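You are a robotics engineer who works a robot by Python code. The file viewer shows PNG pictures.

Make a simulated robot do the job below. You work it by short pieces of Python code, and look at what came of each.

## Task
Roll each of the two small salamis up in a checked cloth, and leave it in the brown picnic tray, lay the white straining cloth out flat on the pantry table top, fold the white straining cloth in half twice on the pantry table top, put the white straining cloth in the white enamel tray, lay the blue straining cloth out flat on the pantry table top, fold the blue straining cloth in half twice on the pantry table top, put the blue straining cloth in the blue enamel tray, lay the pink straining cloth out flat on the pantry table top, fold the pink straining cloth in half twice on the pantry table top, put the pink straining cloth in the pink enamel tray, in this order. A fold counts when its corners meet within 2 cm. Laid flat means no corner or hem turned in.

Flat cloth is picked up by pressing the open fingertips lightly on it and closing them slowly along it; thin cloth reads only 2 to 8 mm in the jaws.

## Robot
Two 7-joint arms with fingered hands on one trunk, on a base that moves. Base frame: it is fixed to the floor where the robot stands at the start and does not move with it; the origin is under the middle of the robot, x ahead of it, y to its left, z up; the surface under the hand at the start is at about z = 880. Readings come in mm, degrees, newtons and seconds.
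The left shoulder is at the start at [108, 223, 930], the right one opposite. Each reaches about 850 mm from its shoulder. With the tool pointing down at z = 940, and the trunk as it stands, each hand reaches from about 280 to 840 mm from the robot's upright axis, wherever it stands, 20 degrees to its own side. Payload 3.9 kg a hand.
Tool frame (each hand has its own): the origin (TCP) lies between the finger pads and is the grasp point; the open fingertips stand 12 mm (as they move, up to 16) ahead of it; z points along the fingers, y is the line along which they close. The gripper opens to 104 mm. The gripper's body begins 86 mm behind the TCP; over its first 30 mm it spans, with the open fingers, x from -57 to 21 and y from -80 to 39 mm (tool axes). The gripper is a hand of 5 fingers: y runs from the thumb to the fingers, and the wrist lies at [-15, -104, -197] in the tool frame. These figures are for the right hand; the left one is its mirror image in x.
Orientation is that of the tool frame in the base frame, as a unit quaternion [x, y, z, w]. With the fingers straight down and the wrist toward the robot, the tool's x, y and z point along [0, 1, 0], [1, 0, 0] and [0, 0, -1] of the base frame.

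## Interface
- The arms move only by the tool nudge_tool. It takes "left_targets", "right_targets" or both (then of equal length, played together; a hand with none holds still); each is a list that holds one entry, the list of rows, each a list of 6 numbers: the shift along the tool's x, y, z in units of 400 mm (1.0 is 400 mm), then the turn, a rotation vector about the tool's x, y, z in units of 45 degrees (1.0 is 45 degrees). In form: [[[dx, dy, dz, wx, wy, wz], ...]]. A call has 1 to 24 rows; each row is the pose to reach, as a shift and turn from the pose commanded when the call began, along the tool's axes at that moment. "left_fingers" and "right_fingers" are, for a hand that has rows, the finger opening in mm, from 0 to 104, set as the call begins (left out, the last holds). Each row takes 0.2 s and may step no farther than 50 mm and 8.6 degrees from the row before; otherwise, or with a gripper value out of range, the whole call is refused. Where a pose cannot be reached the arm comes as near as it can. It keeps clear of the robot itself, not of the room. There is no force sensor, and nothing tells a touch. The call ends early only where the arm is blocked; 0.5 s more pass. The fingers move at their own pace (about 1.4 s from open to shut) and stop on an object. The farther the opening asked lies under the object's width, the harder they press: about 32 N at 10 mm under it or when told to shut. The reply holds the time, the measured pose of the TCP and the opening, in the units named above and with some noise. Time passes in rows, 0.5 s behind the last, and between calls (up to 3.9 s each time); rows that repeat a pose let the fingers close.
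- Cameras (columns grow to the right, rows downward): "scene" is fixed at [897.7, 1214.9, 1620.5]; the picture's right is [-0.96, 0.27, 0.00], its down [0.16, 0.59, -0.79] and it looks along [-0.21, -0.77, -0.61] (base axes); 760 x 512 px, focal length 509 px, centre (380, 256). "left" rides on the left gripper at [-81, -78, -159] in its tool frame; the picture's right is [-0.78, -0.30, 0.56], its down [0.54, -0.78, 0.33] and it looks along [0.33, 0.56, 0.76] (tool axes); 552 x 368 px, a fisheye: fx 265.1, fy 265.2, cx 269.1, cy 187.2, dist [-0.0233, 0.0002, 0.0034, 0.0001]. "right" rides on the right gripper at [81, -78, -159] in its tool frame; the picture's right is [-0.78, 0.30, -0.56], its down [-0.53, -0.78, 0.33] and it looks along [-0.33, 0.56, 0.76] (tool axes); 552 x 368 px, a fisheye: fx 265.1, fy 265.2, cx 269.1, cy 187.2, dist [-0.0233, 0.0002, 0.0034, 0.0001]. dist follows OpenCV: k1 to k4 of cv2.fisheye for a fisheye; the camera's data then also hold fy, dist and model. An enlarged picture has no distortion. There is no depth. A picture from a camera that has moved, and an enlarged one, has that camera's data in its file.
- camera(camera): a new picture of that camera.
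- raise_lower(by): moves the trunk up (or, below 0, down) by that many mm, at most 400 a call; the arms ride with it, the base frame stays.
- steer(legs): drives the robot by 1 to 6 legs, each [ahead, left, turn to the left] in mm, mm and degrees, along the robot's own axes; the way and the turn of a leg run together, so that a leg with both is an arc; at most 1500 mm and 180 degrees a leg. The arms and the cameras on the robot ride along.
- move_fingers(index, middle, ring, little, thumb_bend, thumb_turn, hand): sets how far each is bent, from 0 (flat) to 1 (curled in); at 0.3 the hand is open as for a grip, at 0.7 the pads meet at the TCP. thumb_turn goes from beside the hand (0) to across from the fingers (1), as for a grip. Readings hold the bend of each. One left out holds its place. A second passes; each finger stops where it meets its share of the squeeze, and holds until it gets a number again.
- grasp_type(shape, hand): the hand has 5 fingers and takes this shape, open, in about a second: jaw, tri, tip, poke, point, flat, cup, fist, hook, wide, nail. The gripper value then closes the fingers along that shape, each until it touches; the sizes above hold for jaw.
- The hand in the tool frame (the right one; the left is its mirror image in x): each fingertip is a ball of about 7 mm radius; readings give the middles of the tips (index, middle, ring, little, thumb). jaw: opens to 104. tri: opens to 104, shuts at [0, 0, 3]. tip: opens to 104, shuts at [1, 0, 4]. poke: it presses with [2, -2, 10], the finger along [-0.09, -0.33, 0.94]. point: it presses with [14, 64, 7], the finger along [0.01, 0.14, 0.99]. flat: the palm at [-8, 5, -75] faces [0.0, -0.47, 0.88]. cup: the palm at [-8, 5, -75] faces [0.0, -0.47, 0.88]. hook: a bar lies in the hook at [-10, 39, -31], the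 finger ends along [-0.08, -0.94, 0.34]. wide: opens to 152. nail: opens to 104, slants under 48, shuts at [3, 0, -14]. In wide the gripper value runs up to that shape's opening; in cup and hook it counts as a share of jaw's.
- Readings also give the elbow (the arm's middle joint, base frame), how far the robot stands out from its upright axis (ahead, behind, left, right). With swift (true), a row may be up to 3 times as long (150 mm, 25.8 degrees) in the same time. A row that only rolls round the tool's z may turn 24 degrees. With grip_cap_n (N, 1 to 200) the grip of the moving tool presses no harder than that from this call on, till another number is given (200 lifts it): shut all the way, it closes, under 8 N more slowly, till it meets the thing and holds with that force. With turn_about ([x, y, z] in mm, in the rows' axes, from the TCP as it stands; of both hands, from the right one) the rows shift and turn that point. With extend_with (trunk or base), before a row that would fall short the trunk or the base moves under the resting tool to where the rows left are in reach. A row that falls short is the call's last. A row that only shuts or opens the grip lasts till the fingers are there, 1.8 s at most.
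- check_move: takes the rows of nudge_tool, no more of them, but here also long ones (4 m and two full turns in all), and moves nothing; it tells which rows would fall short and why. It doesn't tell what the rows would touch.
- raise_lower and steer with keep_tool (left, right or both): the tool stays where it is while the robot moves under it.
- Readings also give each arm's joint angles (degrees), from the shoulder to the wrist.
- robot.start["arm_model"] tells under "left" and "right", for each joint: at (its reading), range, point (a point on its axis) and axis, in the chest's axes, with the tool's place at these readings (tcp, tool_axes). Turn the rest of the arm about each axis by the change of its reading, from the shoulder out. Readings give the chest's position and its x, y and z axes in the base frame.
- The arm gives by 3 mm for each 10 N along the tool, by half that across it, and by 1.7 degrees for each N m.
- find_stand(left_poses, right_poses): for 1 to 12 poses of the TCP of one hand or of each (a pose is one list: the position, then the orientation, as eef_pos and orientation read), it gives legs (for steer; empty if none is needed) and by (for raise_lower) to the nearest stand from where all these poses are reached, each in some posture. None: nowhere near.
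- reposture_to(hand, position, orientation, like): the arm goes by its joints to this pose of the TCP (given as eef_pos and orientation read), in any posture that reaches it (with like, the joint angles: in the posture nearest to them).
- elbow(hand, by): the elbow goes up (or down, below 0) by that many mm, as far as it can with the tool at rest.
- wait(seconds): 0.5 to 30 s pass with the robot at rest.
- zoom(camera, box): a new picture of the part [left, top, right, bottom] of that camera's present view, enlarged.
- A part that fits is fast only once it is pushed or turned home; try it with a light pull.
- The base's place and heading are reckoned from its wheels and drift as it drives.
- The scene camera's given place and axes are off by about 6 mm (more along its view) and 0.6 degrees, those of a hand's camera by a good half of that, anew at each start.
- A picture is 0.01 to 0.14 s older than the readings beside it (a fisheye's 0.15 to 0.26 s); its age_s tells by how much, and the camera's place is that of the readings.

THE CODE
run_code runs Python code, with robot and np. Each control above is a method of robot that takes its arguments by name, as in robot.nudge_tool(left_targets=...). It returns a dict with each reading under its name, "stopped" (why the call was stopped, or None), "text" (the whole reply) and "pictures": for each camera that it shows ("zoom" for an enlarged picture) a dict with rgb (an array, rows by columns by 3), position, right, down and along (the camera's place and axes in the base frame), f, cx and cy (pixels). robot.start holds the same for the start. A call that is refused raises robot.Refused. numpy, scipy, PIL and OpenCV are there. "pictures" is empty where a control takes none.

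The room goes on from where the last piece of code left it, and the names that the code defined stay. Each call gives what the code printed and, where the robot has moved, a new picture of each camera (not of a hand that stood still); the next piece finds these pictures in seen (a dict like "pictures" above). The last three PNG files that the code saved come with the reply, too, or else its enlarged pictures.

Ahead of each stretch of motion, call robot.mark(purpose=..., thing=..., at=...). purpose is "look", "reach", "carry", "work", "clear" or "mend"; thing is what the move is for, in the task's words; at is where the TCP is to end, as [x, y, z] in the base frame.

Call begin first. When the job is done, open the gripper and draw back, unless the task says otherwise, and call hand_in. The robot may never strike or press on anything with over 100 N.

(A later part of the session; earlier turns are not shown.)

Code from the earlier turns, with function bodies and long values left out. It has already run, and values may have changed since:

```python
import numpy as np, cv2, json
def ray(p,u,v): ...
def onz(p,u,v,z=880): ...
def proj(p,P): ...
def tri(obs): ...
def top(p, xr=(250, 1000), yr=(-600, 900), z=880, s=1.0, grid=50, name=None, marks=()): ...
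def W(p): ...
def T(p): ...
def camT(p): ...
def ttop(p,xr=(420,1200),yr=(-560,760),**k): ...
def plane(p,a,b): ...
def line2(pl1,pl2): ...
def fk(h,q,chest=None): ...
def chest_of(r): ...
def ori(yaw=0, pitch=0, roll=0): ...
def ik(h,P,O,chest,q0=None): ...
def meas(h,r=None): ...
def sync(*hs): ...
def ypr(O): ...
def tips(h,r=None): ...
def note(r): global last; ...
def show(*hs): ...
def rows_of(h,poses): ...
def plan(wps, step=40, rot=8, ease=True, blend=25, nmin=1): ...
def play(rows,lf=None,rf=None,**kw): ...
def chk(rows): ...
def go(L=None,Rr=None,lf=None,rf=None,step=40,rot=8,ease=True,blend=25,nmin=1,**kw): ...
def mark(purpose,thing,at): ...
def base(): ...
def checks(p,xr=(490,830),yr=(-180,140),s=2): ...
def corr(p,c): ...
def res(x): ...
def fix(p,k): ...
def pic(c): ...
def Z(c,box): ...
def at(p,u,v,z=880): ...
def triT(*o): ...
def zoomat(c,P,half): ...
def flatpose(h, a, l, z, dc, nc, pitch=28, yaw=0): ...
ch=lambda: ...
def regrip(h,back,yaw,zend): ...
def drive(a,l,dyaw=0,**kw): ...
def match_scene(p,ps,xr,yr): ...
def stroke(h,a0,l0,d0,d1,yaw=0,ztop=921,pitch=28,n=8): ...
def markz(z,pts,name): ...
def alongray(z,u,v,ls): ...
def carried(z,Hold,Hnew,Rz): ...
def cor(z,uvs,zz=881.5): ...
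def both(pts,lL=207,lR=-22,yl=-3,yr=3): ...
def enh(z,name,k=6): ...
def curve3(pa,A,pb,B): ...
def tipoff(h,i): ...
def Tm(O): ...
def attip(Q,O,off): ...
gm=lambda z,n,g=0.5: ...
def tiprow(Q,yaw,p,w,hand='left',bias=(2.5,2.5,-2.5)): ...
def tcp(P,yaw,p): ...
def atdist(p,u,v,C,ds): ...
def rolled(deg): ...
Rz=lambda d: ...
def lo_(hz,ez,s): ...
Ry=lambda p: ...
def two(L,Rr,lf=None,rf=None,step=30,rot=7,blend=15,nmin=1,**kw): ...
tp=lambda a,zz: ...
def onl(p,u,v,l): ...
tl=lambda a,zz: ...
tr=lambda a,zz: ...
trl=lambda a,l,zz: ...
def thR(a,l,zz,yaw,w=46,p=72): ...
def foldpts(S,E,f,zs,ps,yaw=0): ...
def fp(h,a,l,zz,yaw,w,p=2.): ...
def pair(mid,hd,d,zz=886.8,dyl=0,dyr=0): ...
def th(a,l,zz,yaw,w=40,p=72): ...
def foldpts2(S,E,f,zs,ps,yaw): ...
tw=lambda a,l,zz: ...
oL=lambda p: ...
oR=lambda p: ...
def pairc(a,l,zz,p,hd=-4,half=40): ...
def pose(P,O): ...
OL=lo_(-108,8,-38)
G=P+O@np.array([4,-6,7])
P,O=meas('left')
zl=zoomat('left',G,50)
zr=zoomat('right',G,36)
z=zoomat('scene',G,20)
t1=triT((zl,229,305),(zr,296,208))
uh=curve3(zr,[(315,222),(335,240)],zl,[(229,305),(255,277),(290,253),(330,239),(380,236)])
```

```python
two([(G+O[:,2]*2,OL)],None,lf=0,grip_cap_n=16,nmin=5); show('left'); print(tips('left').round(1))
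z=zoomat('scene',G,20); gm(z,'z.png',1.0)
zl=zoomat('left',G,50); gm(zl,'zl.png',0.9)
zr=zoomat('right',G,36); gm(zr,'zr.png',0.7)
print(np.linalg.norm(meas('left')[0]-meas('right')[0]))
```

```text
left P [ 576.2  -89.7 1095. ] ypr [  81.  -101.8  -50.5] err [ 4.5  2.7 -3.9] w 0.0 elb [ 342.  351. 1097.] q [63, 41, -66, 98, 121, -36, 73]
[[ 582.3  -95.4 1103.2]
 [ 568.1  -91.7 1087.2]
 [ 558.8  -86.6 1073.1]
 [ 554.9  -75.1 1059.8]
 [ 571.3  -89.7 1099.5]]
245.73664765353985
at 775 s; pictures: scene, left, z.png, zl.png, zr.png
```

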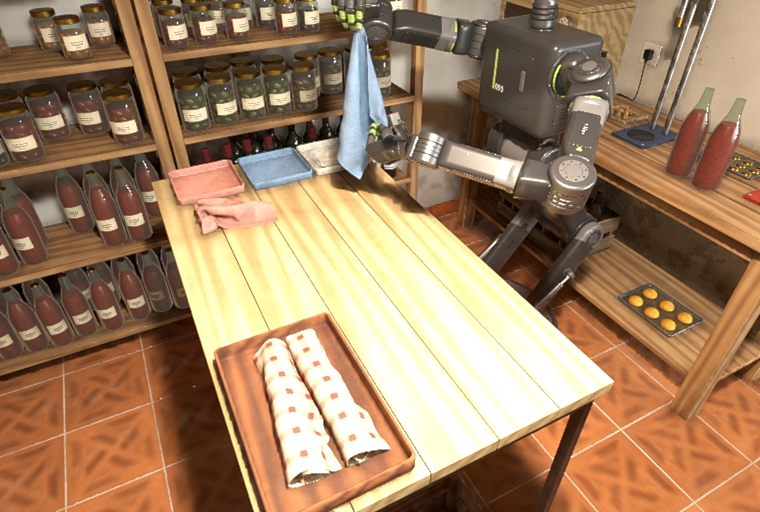

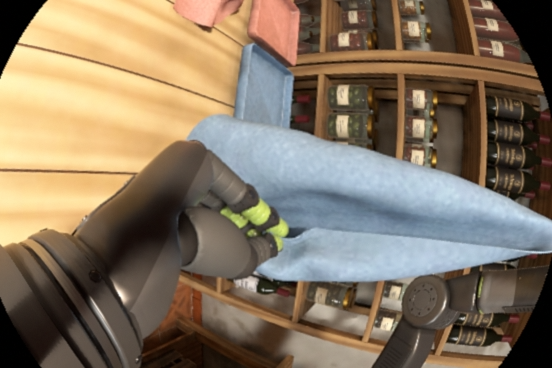

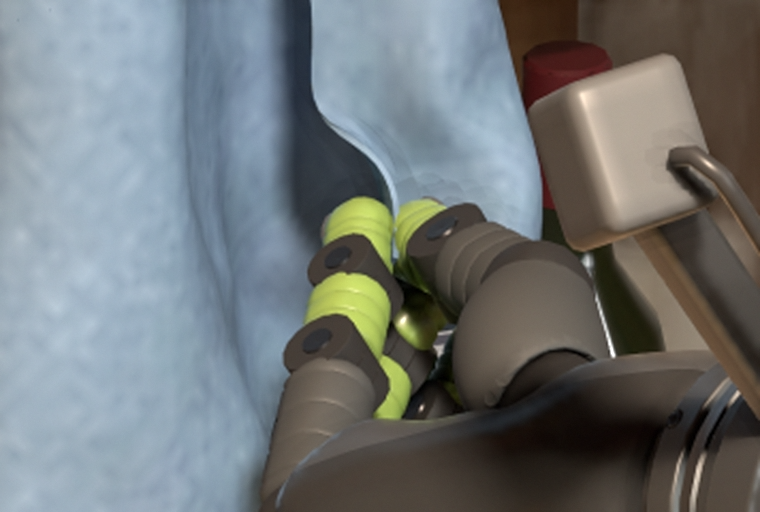

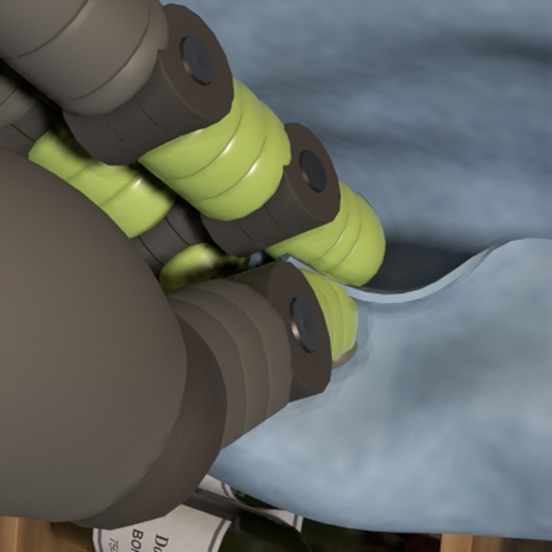

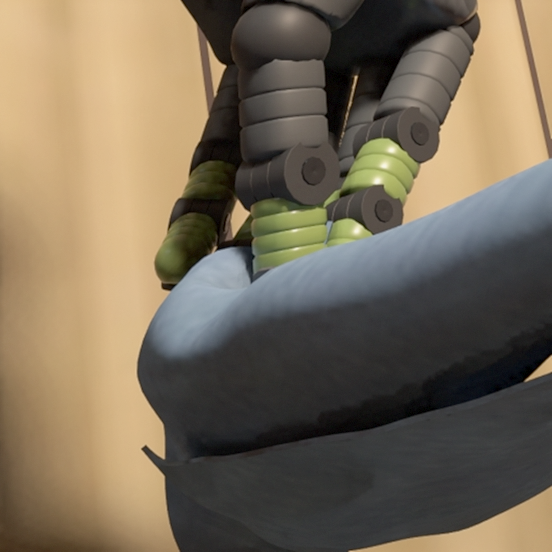

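```python
BL=np.array([4.2,1.5,-1.5]); BR=np.array([0,-5.5,1])
mark('work','blue straining cloth, spread it',(523,-70,1212))
oLs=lambda p,r:Ry(p)@ori(-5,0,-r); oRs=lambda p,r:Ry(p)@ori(5,0,r)
two([((584,-10,1132),lo_(-102,-10,-20)),((562,36,1186),lo_(-92,-36,-5)),((526,51,1213),oLs(12,35))],
    [((586,-150,1322),ori(36,12,10)),((562,-179,1276),ori(18,12,22)),((526,-190,1213),oRs(12,30))],step=20,rot=7,blend=20)
show()
z=zoomat('scene',np.array([520,-70,1080.]),80); gm(z,'z.png',1.0)
```

```text
left P [ 526.2   49.6 1213.5] ypr [-13.   13.5 -32.4] err [ 4.4  0.1 -1. ] w 0.0 elb [ 274.  434. 1232.] q [96, 63, -66, 126, 80, -61, 72]
right P [ 525.3 -189.4 1214.9] ypr [11.6 13.5 28.3] err [-0.7 -4.9  2.9] w 0.2 elb [ 342. -526. 1153.] q [72, 47, -34, 127, 70, -87, 68]
at 779 s; pictures: scene, right, left, z.png
```

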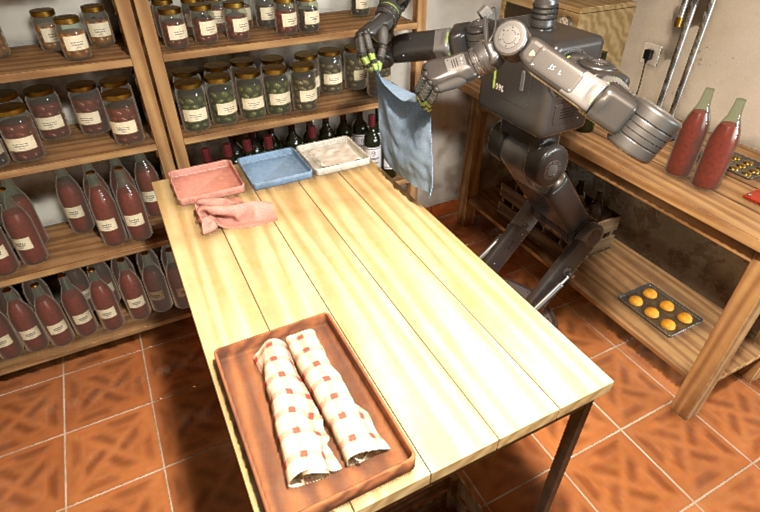

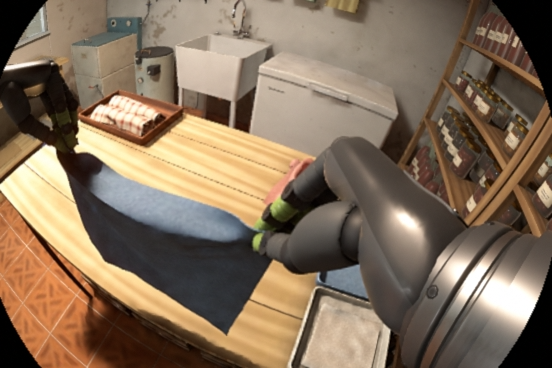

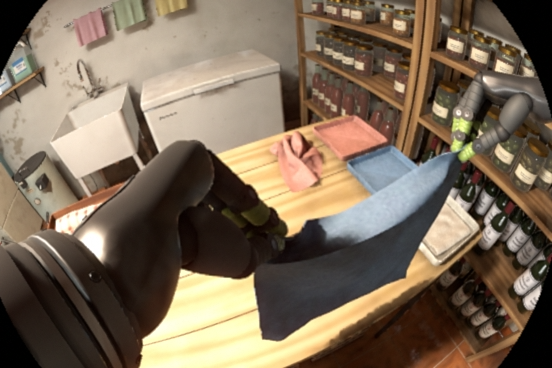

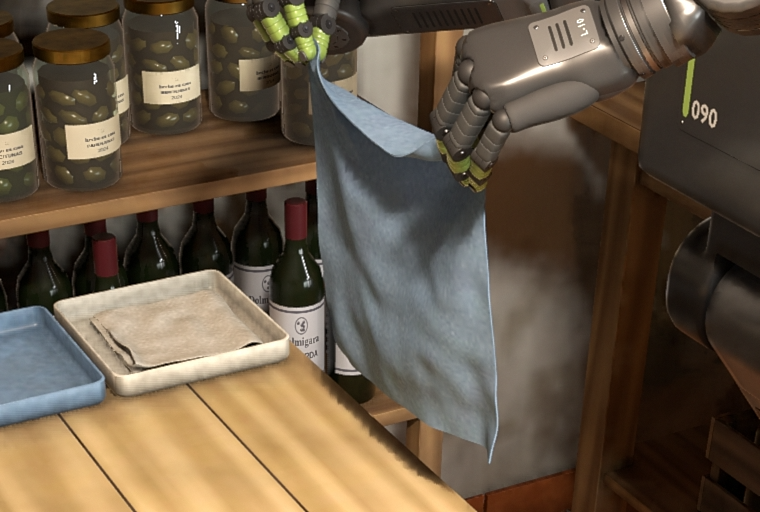

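```python
pl=pic('left'); pr=pic('right')
z=zoomat('scene',np.array([520,-70,960.]),45); gm(z,'z.png',0.8)
zl=zoomat('left',np.array([520,-60,960.]),90); gm(zl,'zl.png',0.5)
zr=zoomat('right',np.array([520,-80,960.]),90); gm(zr,'zr.png',0.5)
```

```text
at 782 s; pictures: z.png, zl.png, zr.png
```

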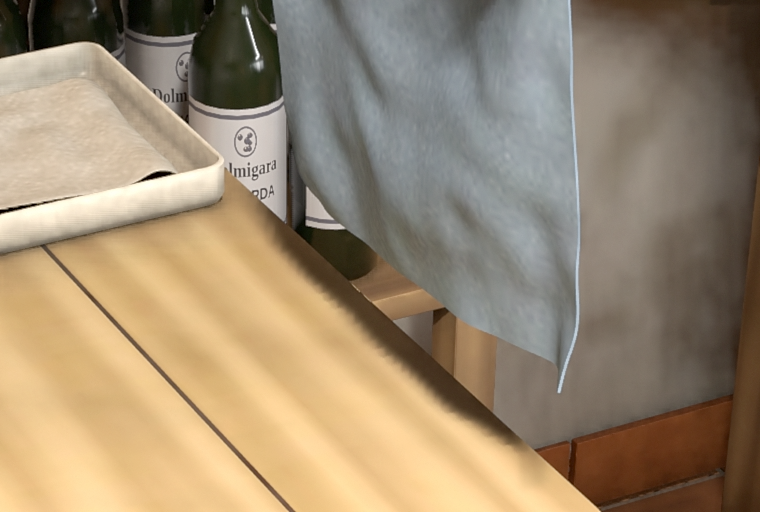

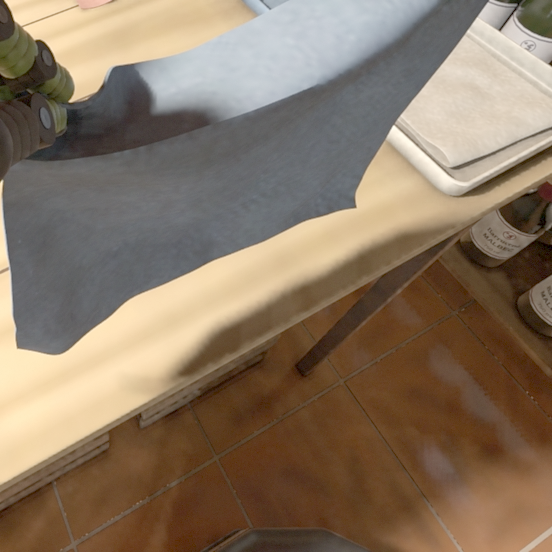

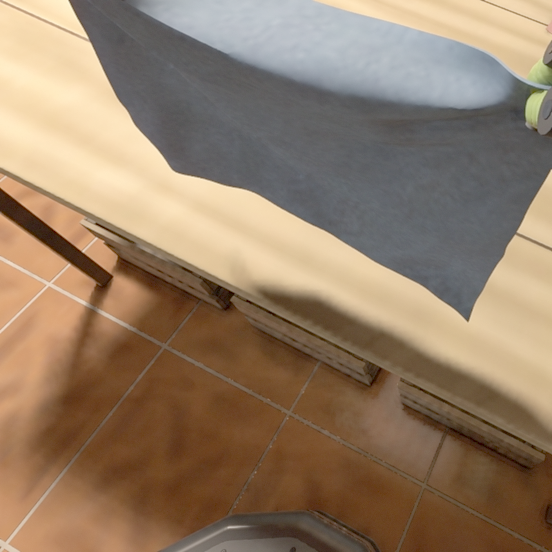

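```python
cl=triT((z,559,393),(zl,17,348)); cr=triT((zl,356,208),(zr,469,321)); print(cl,cr, triT((zl,60,354),(zr,176,171)))
zb_=min(cl[0][2],cr[0][2]); zt=1214-(zb_-881); print('touch at',zt)
pts=[(484,zt+28,4,35),(492,zt+6,4,35),(540,zt-26,3,33),(622,1025,-2,27),(712,938,-9,20),(760,903,-14,14)]
Lw=[((a,56,zz),oLs(p,r)) for a,zz,p,r in pts]
Rw=[((a,-192,zz),oRs(p,r-3)) for a,zz,p,r in pts]
rows=plan({'left':[(np.array(p)-BL,o) for p,o in Lw],'right':[(np.array(p)-BR,o) for p,o in Rw]},19,6,True,12)
print(chk(rows)[:300],len(rows['left']))
```

```text
(array([517.7,  89.5, 968.7]), [0.2, 0.2]) (array([ 506.3, -180.8,  948.5]), [1.9, 1.9]) (array([505.3,  65.3, 963.5]), [0.8, 0.8])
touch at 1146.5
every row is in reach
left fingertips at the last pose, as now bent (base frame): [[733.0, 202.0, 899.0], [727.0, 218.0, 896.0], [726.0, 236.0, 895.0], [728.0, 253.0, 902.0], [724.0, 208.0, 901.0]]
right fingertips at the last pose, as now bent (base frame): [[784.0, -32.0, 899.0], [784.0, -46.0, 89 25
at 782 s; pictures: scene
```

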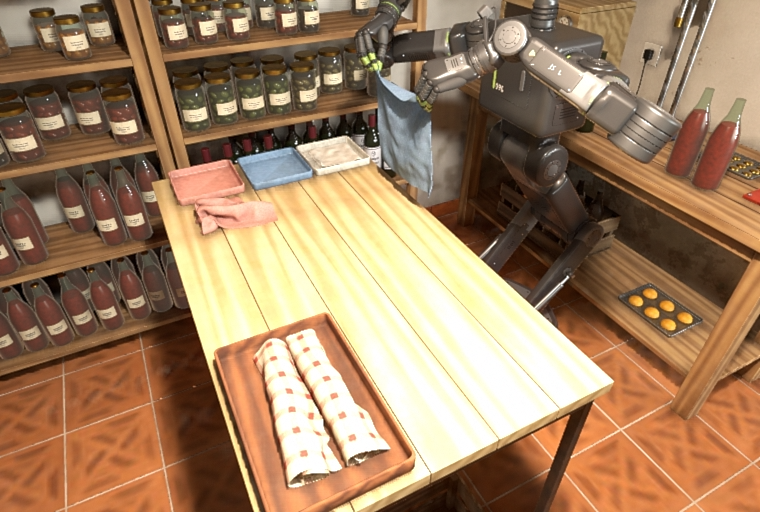

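```python
pts=[(490,zt+26,4,35,0,4),(498,zt+2,4,35,0,8),(546,zt-32,3,33,2,8),(624,1022,-2,27,5,5),(712,938,-9,20,7,2),(756,903,-14,14,8,0)]
Lw=[((a-da,55,zz-dz),oLs(p,r)) for a,zz,p,r,da,dz in pts]
Rw=[((a+da,-191,zz+dz),oRs(p,r-3)) for a,zz,p,r,da,dz in pts]
mark('work','blue straining cloth, lay it flat',(756,-68,903))
two(Lw,Rw,step=21,rot=6,blend=12); show()
z=zoomat('scene',np.array([630,-60,890.]),70); gm(z,'z.png',1.1)
zl=zoomat('left',np.array([745,50,895.]),60); gm(zl,'zl.png',0.7)
zr=zoomat('right',np.array([760,-187,895.]),60); gm(zr,'zr.png',0.7)
```

```text
left P [745.9  57.9 901.2] ypr [ -1.1 -15.4 -13.7] err [ 2.1  4.4 -3.3] w 0.0 elb [ 420.  250. 1147.] q [79, 21, -84, 49, 82, -58, 29]
right P [ 764.  -189.9  904. ] ypr [  1.8 -14.4  12.2] err [-0.  -4.4  2. ] w 0.2 elb [ 422. -349. 1108.] q [70, 12, -55, 42, 57, -68, 22]
at 788 s; pictures: scene, right, left, z.png, zl.png, zr.png
```

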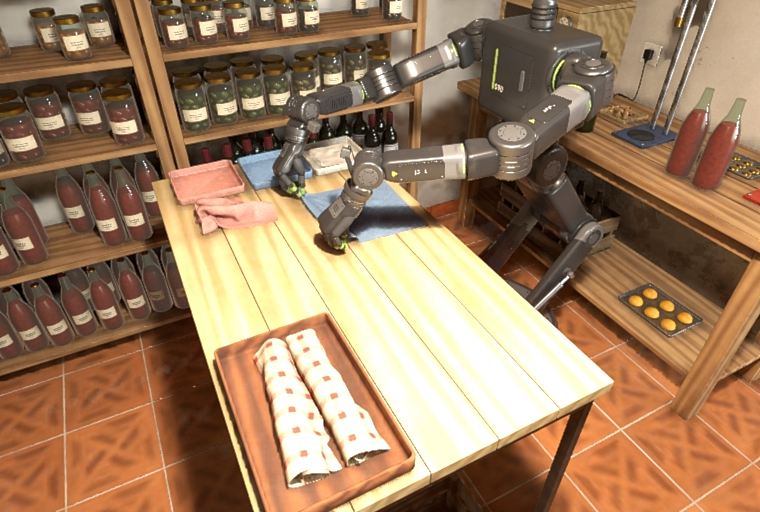

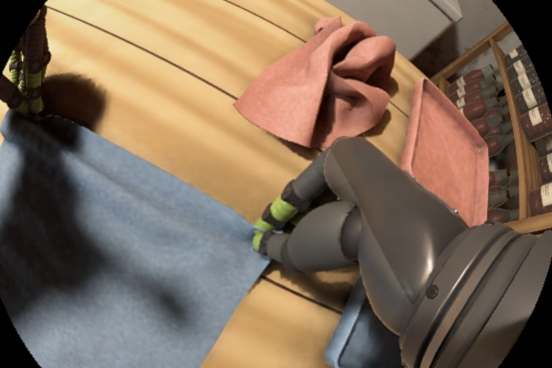

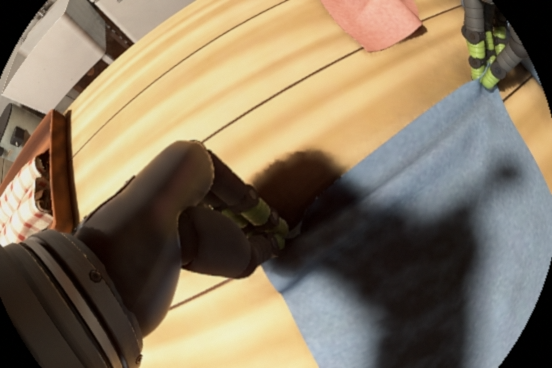

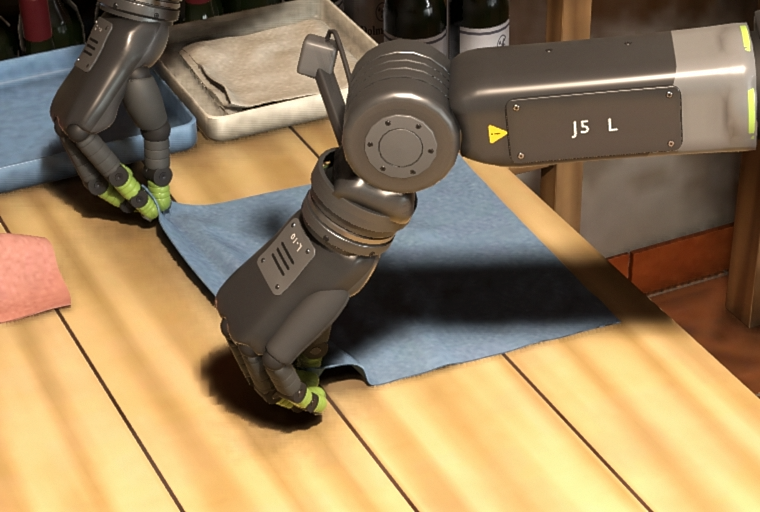

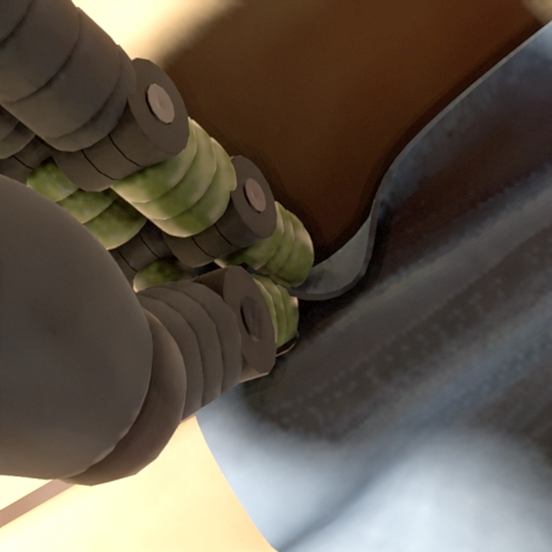

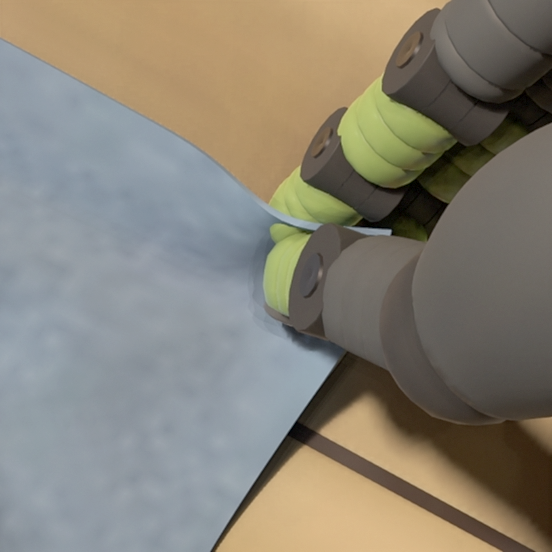

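```python
print(cor(z,[(622,322),(462,160),(370,385)]))
BL=np.array([2.5,3.5,-3]); BR=np.array([0,-4.4,2])
mark('clear','blue straining cloth',(800,-68,945))
two([((748,58,901),oLs(-13,13))],[((765,-190,902),oRs(-13,11))],lf=22,rf=22,nmin=2)
two([((768,62,899),oLs(-8,9)),((792,68,898),oLs(-2,5)),((796,70,942),oLs(3,0))],[((783,-193,899.5),oRs(-7,8)),((808,-197,898.5),oRs(0,4)),((806,-198,944),oRs(4,0))],step=15,rot=6,blend=7)
show()
zl=zoomat('left',np.array([740,60,885.]),70); gm(zl,'zl.png',0.7)
zr=zoomat('right',np.array([760,-195,885.]),70); gm(zr,'zr.png',0.7)
z=zoomat('scene',np.array([630,-60,890.]),70); gm(z,'z.png',0.9)
```

```text
[[ 509.1   84.5]
 [ 502.7 -175.2]
 [ 700.5   73.1]]
left P [796.3  71.7 940.7] ypr [-5.1  2.2  1.2] err [ 2.8  5.2 -4.3] w 22.5 elb [ 430.  247. 1177.] q [85, 20, -93, 56, 63, -50, 40]
right P [ 805.3 -199.1  943. ] ypr [4.7 3.7 0. ] err [-0.7 -5.5  1. ] w 22.8 elb [ 420. -367. 1114.] q [72, 16, -62, 54, 42, -60, 32]
at 792 s; pictures: scene, right, left, zl.png, zr.png, z.png
```

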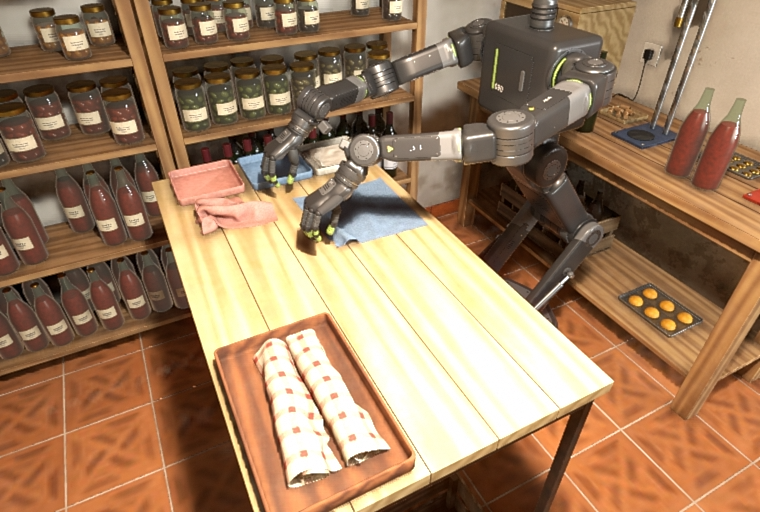

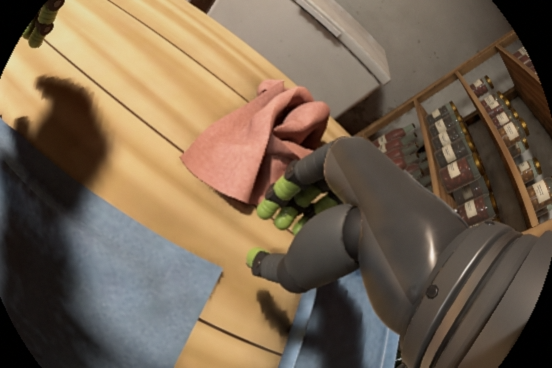

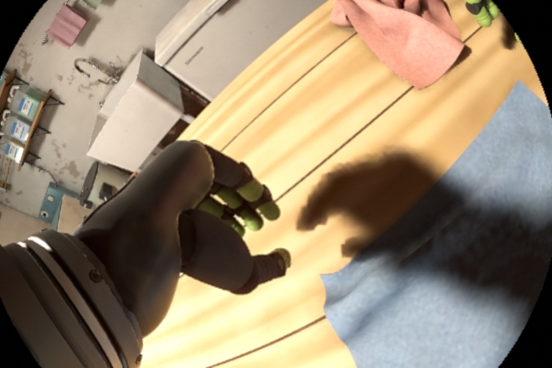

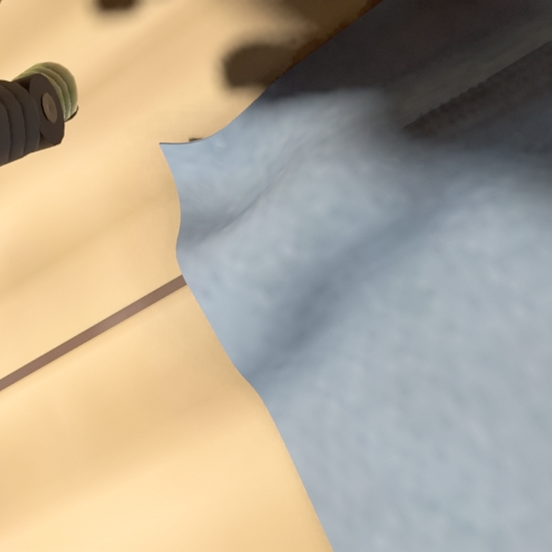

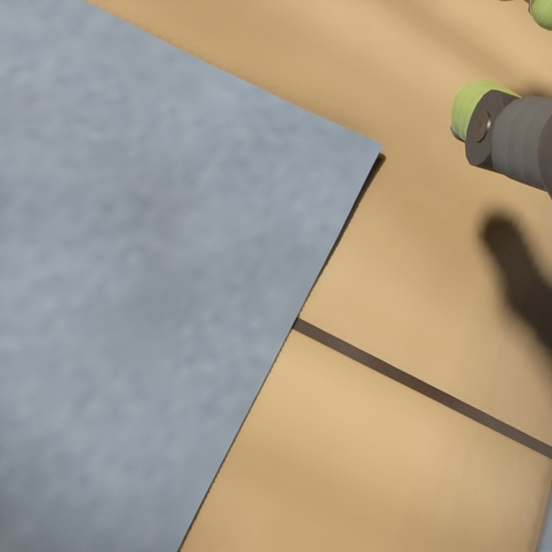

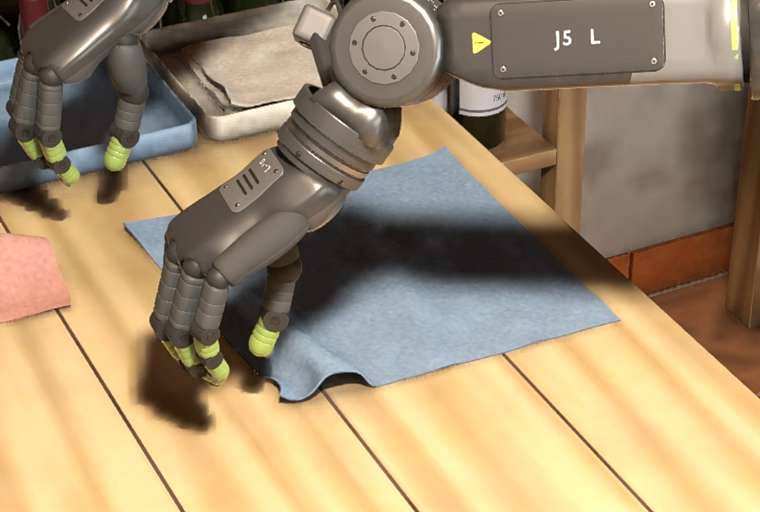

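```python
print('corners',cor(z,[(621,321),(445,147),(123,224),(281,400)]).tolist())
print('FL',triT((z,279,385),(zl,160,143)),'FR',triT((z,123,224),(zr,381,145)))
print(curve3(z,[(290,401),(310,396),(325,378),(345,372),(362,376),(375,386)],zl,[(160,143),(177,185),(181,220),(177,255),(200,310),(235,365),(258,395),(290,470)]).round(1))
print(cor(zl,[(200,250),(270,190),(360,130),(240,300),(330,230),(430,160)],892).tolist())
```

```text
corners [[509.0, 83.1], [505.2, -200.8], [780.2, -203.4], [760.8, 61.8]]
FL (array([761.9,  63.4, 895.2]), [0.2, 0.2]) FR (array([ 783.2, -199.5,  885.5]), [2.2, 2.2])
[[757.   68.4 883.8   0. ]
 [743.8  71.6 885.6   0. ]
 [733.   72.7 897.6   0.1]
 [718.3  72.9 897.8   0.1]
 [706.3  73.5 891.1   0. ]
 [698.   75.7 881.5   0.1]]
[[733.3, 68.2], [737.5, 42.9], [739.3, 14.7], [718.9, 64.4], [723.2, 34.8], [726.2, 5.2]]
at 792 s; pictures: none, as the robot has not moved
```

```python
BL=np.array([2.8,4.5,-3.8]); BR=np.array([-0.7,-5.5,1])
mark('work','blue straining cloth, smooth the ripple',(725,55,893))
f_=lambda a,l,zz:fp('left',a,l,zz,-3,22,-10)
RR=lambda a,zz:fp('right',a,-176,zz,0,30,2)
two([f_(745,60,925),f_(724,56,908),f_(727,56,888.6),f_(739,57,888.6),f_(740,58,915)],
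    [((740,-192,945),ori(3,3)),((660,-182,935),ori(1,2)),RR(610,915),RR(600,908),RR(598,903)],rf=30,step=14,rot=6,blend=3)
show()
z=zoomat('scene',np.array([720,40,890.]),32); gm(z,'z.png',0.9)
zr=zoomat('right',np.array([730,50,890.]),45); gm(zr,'zr.png',0.7)
```

```text
left P [721.4  57.  923.6] ypr [ -3.1 -10.6   1. ] err [ 1.8  5.1 -2.4] w 22.5 elb [ 423.  262. 1178.] q [85, 23, -93, 66, 68, -64, 45]
right P [ 575.5 -172.5  906.7] ypr [-0.1  1.6  0.1] err [-0.6 -4.5  1.5] w 29.8 elb [ 350. -463. 1048.] q [54, 34, -67, 114, 26, -88, 68]
at 796 s; pictures: scene, right, left, z.png, zr.png
```

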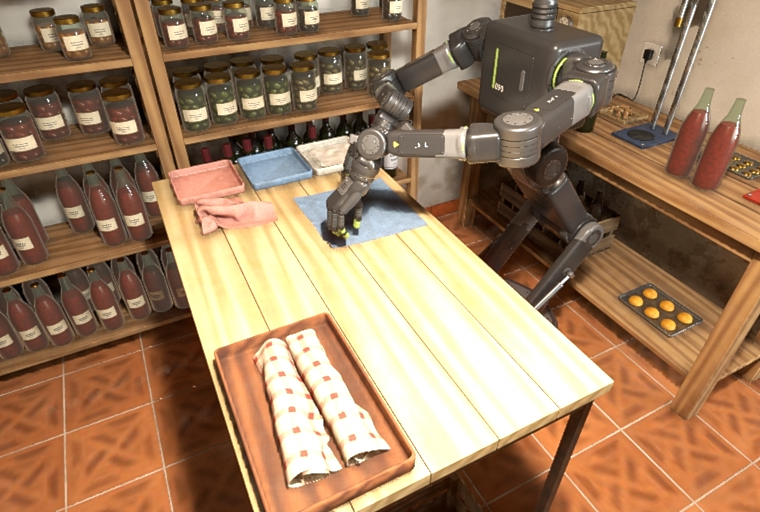

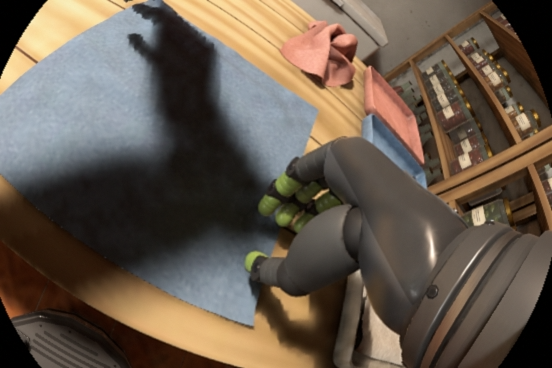

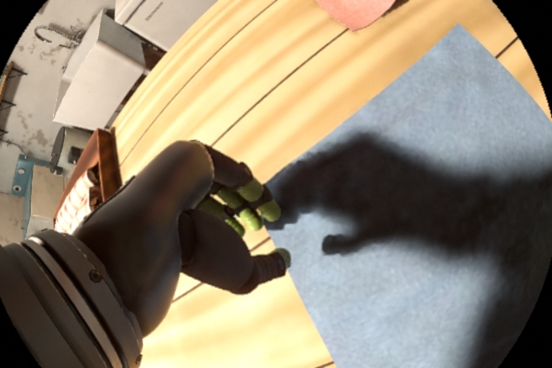

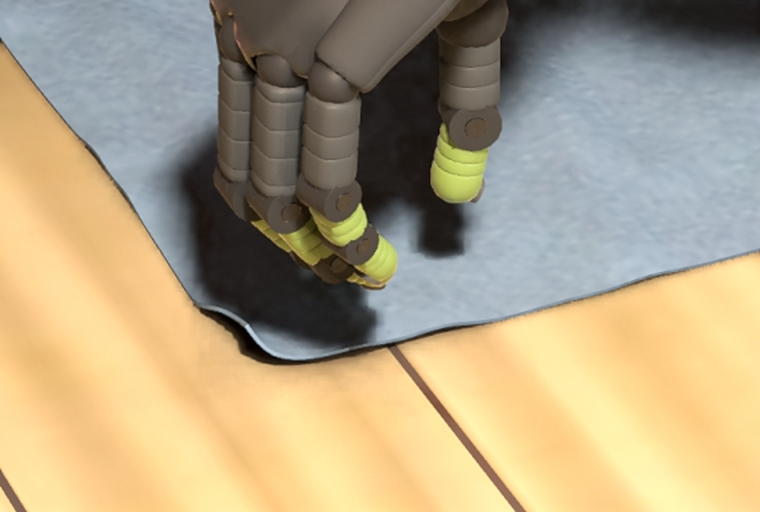

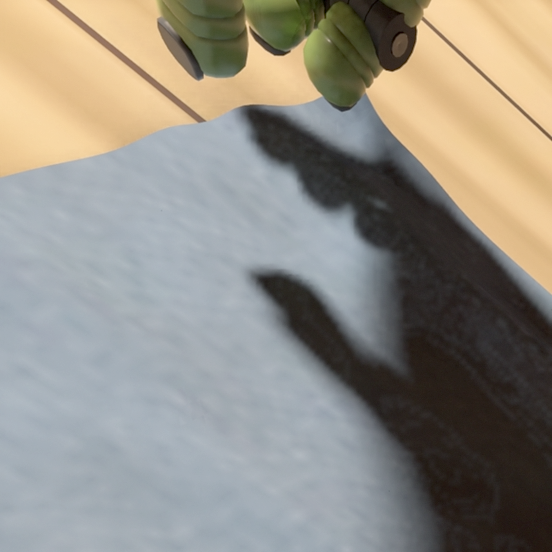

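```python
t=triT((z,246,323),(zr,364,92)); print(t)
f_=lambda a,l,zz:fp('left',a,l,zz,-3,22,-4)
two([f_(748,56,897),f_(768,60,892),f_(771,61,888.8),f_(771,61,912)],None,step=10,blend=2)
mark('reach','blue straining cloth, near hem',(578,58,893))
two([((700,60,935),ori(-2,0)),fp('left',602,60,915,0,30,2),fp('left',602,60,900,0,30,2)],None,lf=30,step=28,blend=10)
show(); print(tips('left').round(1)); print(tips('right').round(1))
z=zoomat('scene',np.array([640,-60,890.]),70); gm(z,'z.png',0.9)
zl=zoomat('left',np.array([500,70,881.]),60); gm(zl,'zl.png',0.8)
zr=zoomat('right',np.array([500,-190,881.]),60); gm(zr,'zr.png',0.7)
```

```text
(array([771.7,  57.2, 892. ]), [0.2, 0.2])
left P [577.9  57.  907.3] ypr [-0.2  1.5  0.7] err [1.3 4.  0.3] w 29.5 elb [ 368.  352. 1164.] q [81, 41, -99, 114, 38, -72, 84]
right P [ 575.7 -172.2  906.7] ypr [-0.1  1.6  0.1] err [-0.4 -4.2  1.5] w 29.8 elb [ 348. -464. 1049.] q [54, 34, -67, 114, 26, -88, 68]
[[600.3  51.2 903.7]
 [599.7  67.8 904.1]
 [600.2  84.9 908.6]
 [602.  100.1 920.2]
 [554.9  57.3 903.2]]
[[ 598.3 -166.3  903.6]
 [ 597.8 -183.2  904.1]
 [ 599.6 -200.6  907.1]
 [ 599.2 -214.3  919.2]
 [ 553.1 -171.9  902.6]]
at 800 s; pictures: scene, left, z.png, zl.png, zr.png
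```

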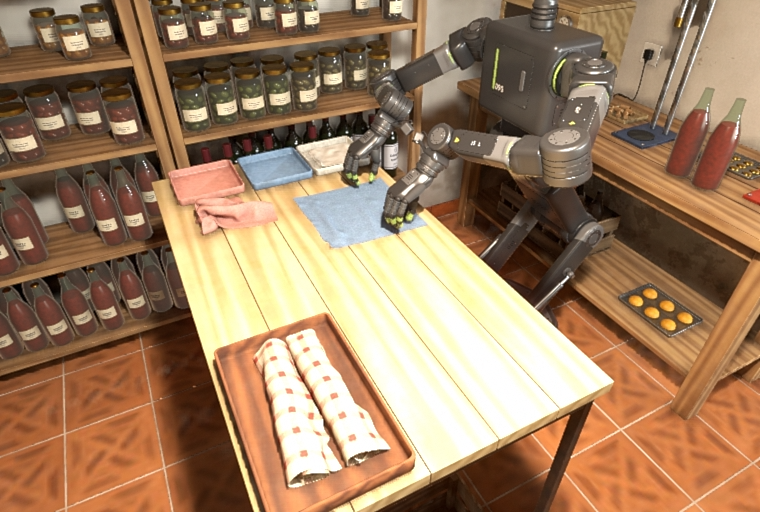

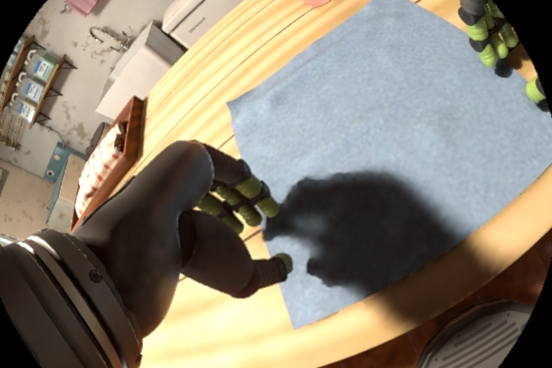

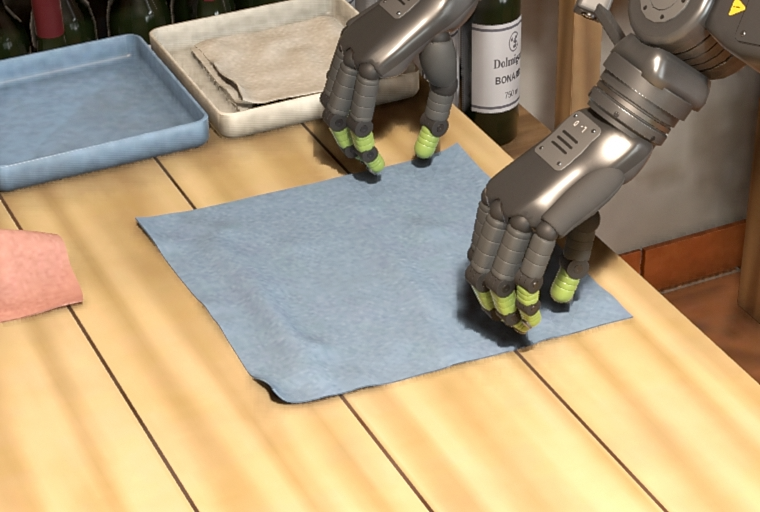

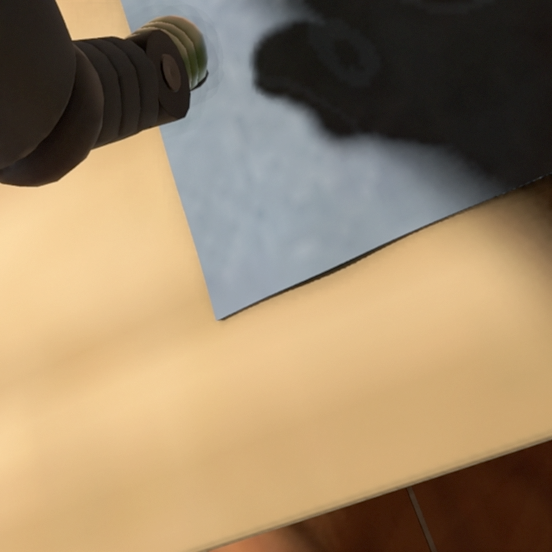

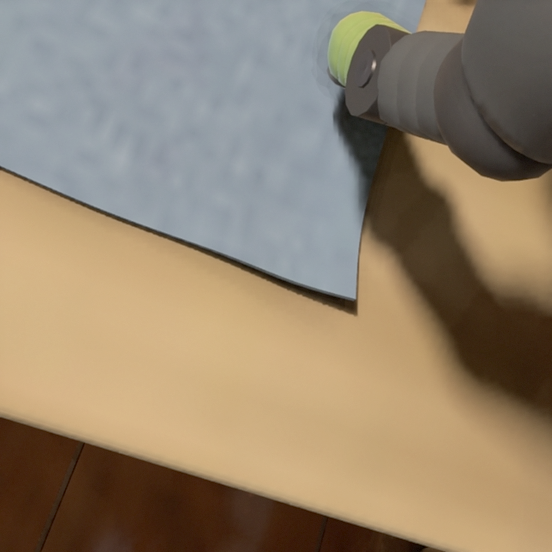

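```python
print('NL',cor(zl,[(218,320)],881.5),'edge',cor(zl,[(205,548),(550,436)],880).tolist())
print('NR',triT((zr,356,299),(z,457,143)),'edge',cor(zr,[(2,416),(420,548)],880).tolist())
print('scene',cor(z,[(633,317),(457,143),(136,219)]).tolist())
z1=zoomat('scene',np.array([770,55,888.]),16); gm(z1,'z.png',0.9)
zl1=zoomat('left',np.array([770,55,888.]),22); gm(zl1,'zl.png',0.9)
```

```text
NL [[506.5  76.3]] edge [[472.4, 95.3], [473.2, 23.3]]
NR (array([ 510.2, -195.2,  887.3]), [2.1, 2.1]) edge [[476.3, -141.7], [476.4, -231.8]]
scene [[508.6, 82.3], [504.7, -201.9], [778.7, -205.5]]
at 800 s; pictures: z.png, zl.png
```

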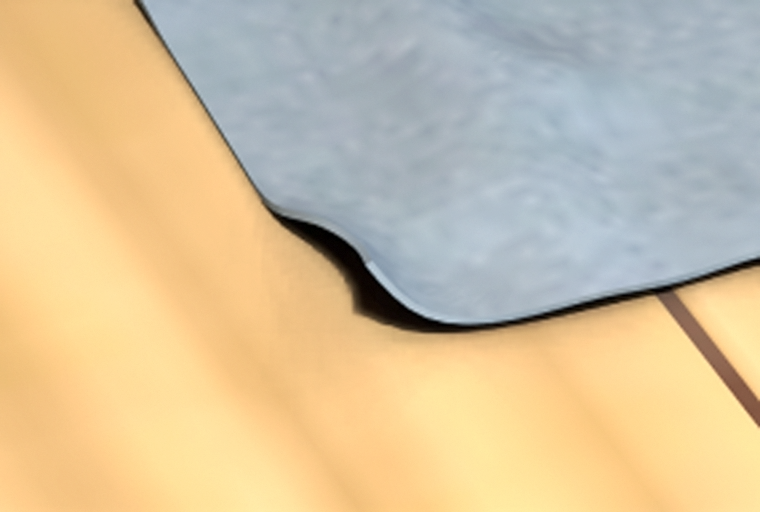

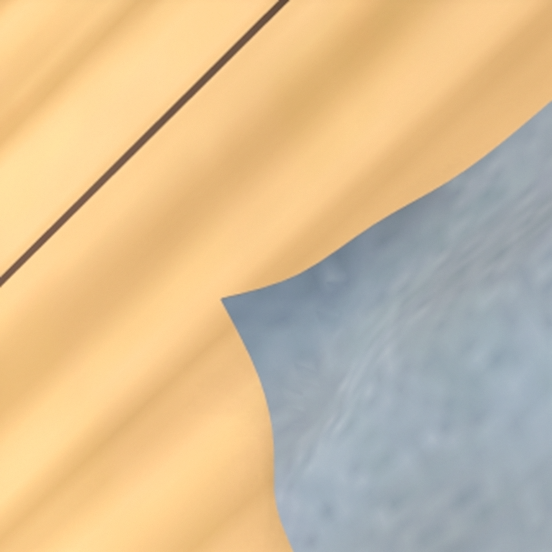

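```python
t=triT((z1,368,263),(zl1,221,298)); print(t)
print(curve3(z1,[(400,300),(440,322),(500,323),(330,228),(275,208)],zl1,[(290,545),(274,490),(272,420),(255,360),(221,298),(295,275),(380,222),(470,165),(550,103)]).round(1))
```

```text
(array([773.9,  63.2, 892.2]), [1.3, 1.3])
[[771.   65.4 886.8   0. ]
 [765.4  67.2 881.9   0.1]
 [756.4  68.9 879.9   0. ]
 [772.   39.2 883.7   0. ]
 [775.2  23.6 878.5   0. ]]
at 800 s; pictures: none, as the robot has not moved
```

```python
BL=np.array([2.5,4,-0.5])
mark('work','blue straining cloth, flatten the corner tip',(750,55,892))
f_=lambda a,l,zz:fp('left',a,l,zz,-3,30,-4)
two([f_(680,58,918),f_(750,52,905),f_(756,54,893.5),f_(770,58,892),f_(772,58,887)],None,step=16,blend=2)
show('left'); print(tips('left').round(1))
z1=zoomat('scene',np.array([770,55,888.]),16); gm(z1,'z.png',0.8)
```

```text
left P [750.6  56.3 893.9] ypr [-3.2 -4.3  0.8] err [3.4 3.6 0.8] w 29.5 elb [ 422.  252. 1160.] q [82, 21, -95, 61, 62, -55, 47]
[[769.3  49.  889.3]
 [771.7  65.7 890.5]
 [774.3  83.  893. ]
 [778.1  98.  904.4]
 [727.3  57.7 892.2]]
at 803 s; pictures: scene, left, z.png
```

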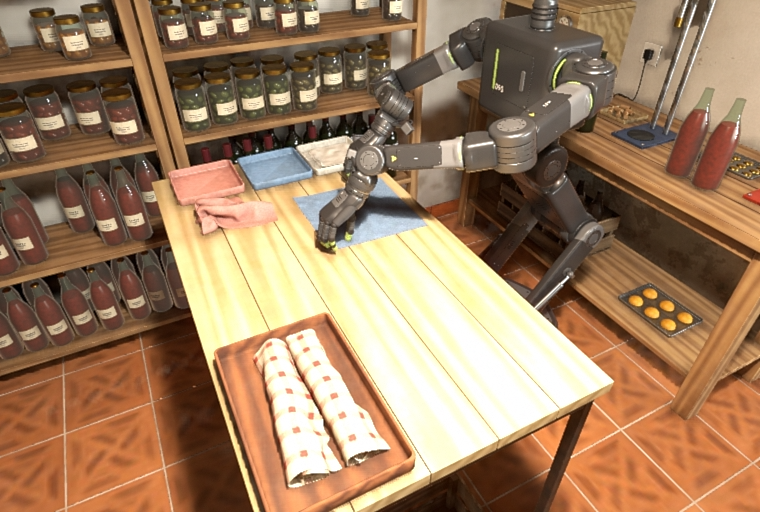

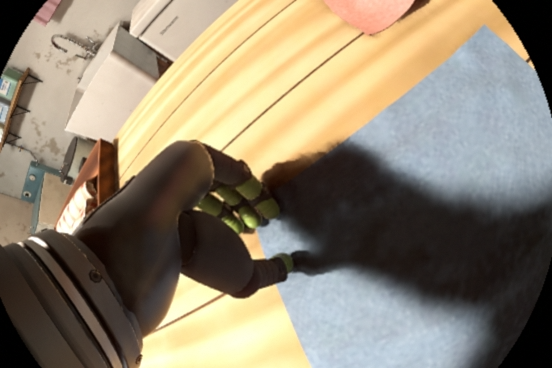

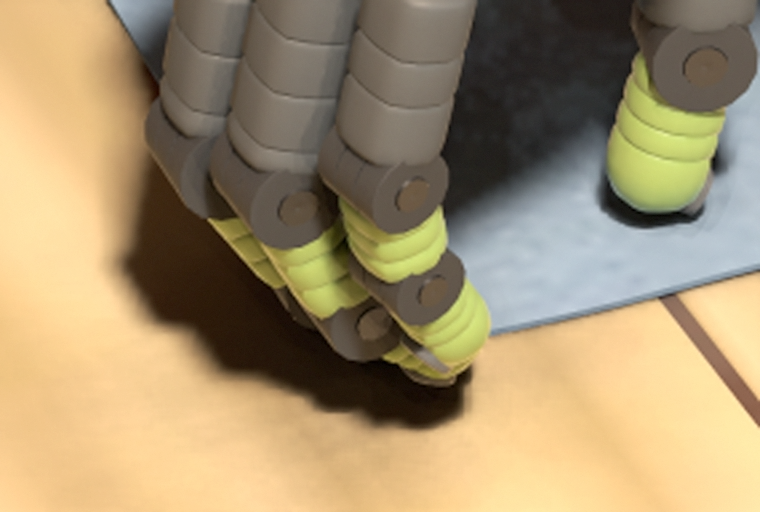

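```python
BL=np.array([2,4,0.3])
mark('reach','blue straining cloth, near hem',(578,55,893))
two([f_(773,58,912),((690,58,930),ori(-2,0)),fp('left',600,56,915,0,30,2),fp('left',600,56,900,0,30,2)],None,step=28,blend=8)
show('left')
z1=zoomat('scene',np.array([770,55,888.]),16); gm(z1,'z.png',0.9)
zl1=zoomat('left',np.array([770,55,888.]),22); gm(zl1,'zl.png',0.9)
```

```text
left P [577.8  55.4 900. ] ypr [-0.3  1.4  0.8] err [ 2.5  5.9 -2.9] w 29.6 elb [ 372.  346. 1167.] q [82, 40, -101, 114, 37, -72, 85]
at 806 s; pictures: scene, left, z.png, zl.png
```

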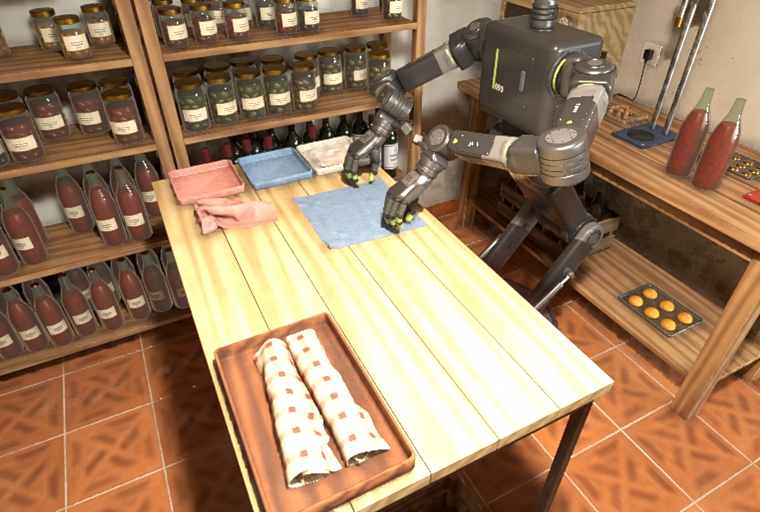

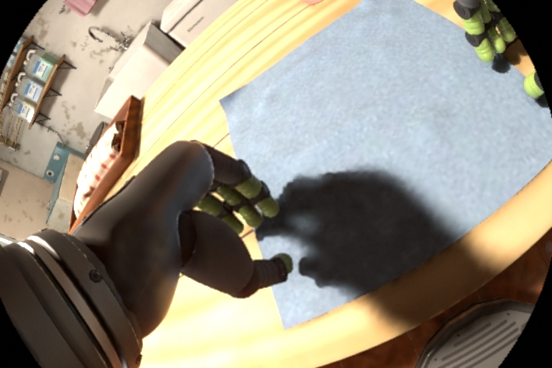

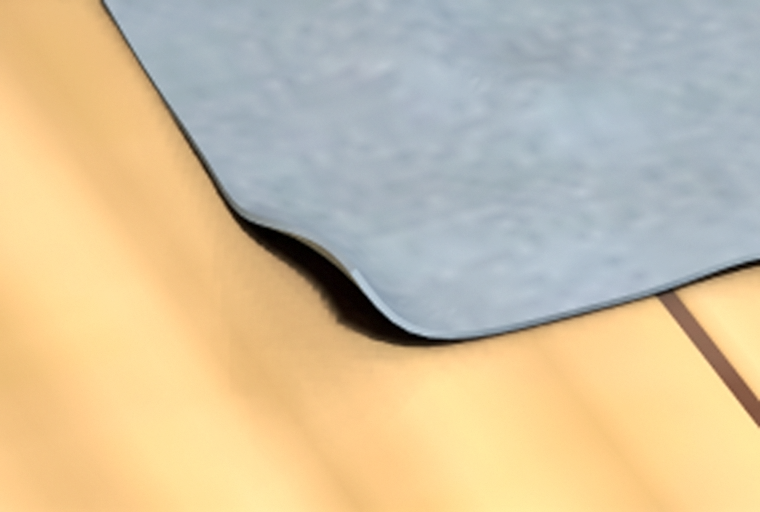

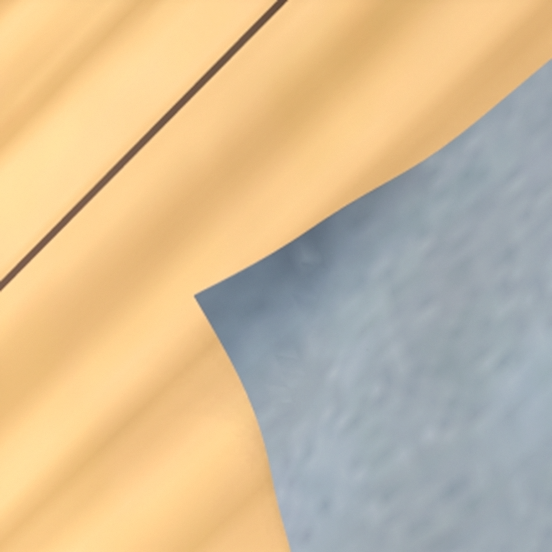

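```python
BL=np.array([2.5,5,-1.5]); BR=np.array([-0.4,-4.2,1.5])
mark('work','blue straining cloth, draw the near hem over the table edge',(517,-58,892))
two([fp('left',600,57,887.6,0,30,2)],[fp('right',598,-175,887.6,0,30,2)],step=7)
show(); print(tips('left')[[0,1,4]].round(1)); print(tips('right')[[0,1,4]].round(1))
```

```text
left P [576.9  54.9 893. ] ypr [-0.4  1.4  0.8] err [2.  5.4 0.7] w 29.7 elb [ 373.  346. 1159.] q [81, 40, -101, 113, 36, -71, 86]
right P [ 574.3 -171.2  892.2] ypr [-0.1  1.6  0.2] err [-1.5 -2.9  2.9] w 30.4 elb [ 343. -463. 1041.] q [53, 34, -67, 113, 25, -86, 68]
[[599.   49.  889.6]
 [598.9  66.1 889.6]
 [553.9  55.2 888.9]]
[[ 596.9 -165.2  889.2]
 [ 596.4 -182.1  889.6]
 [ 552.9 -170.6  888.8]]
at 807 s; pictures: scene, right, left
```

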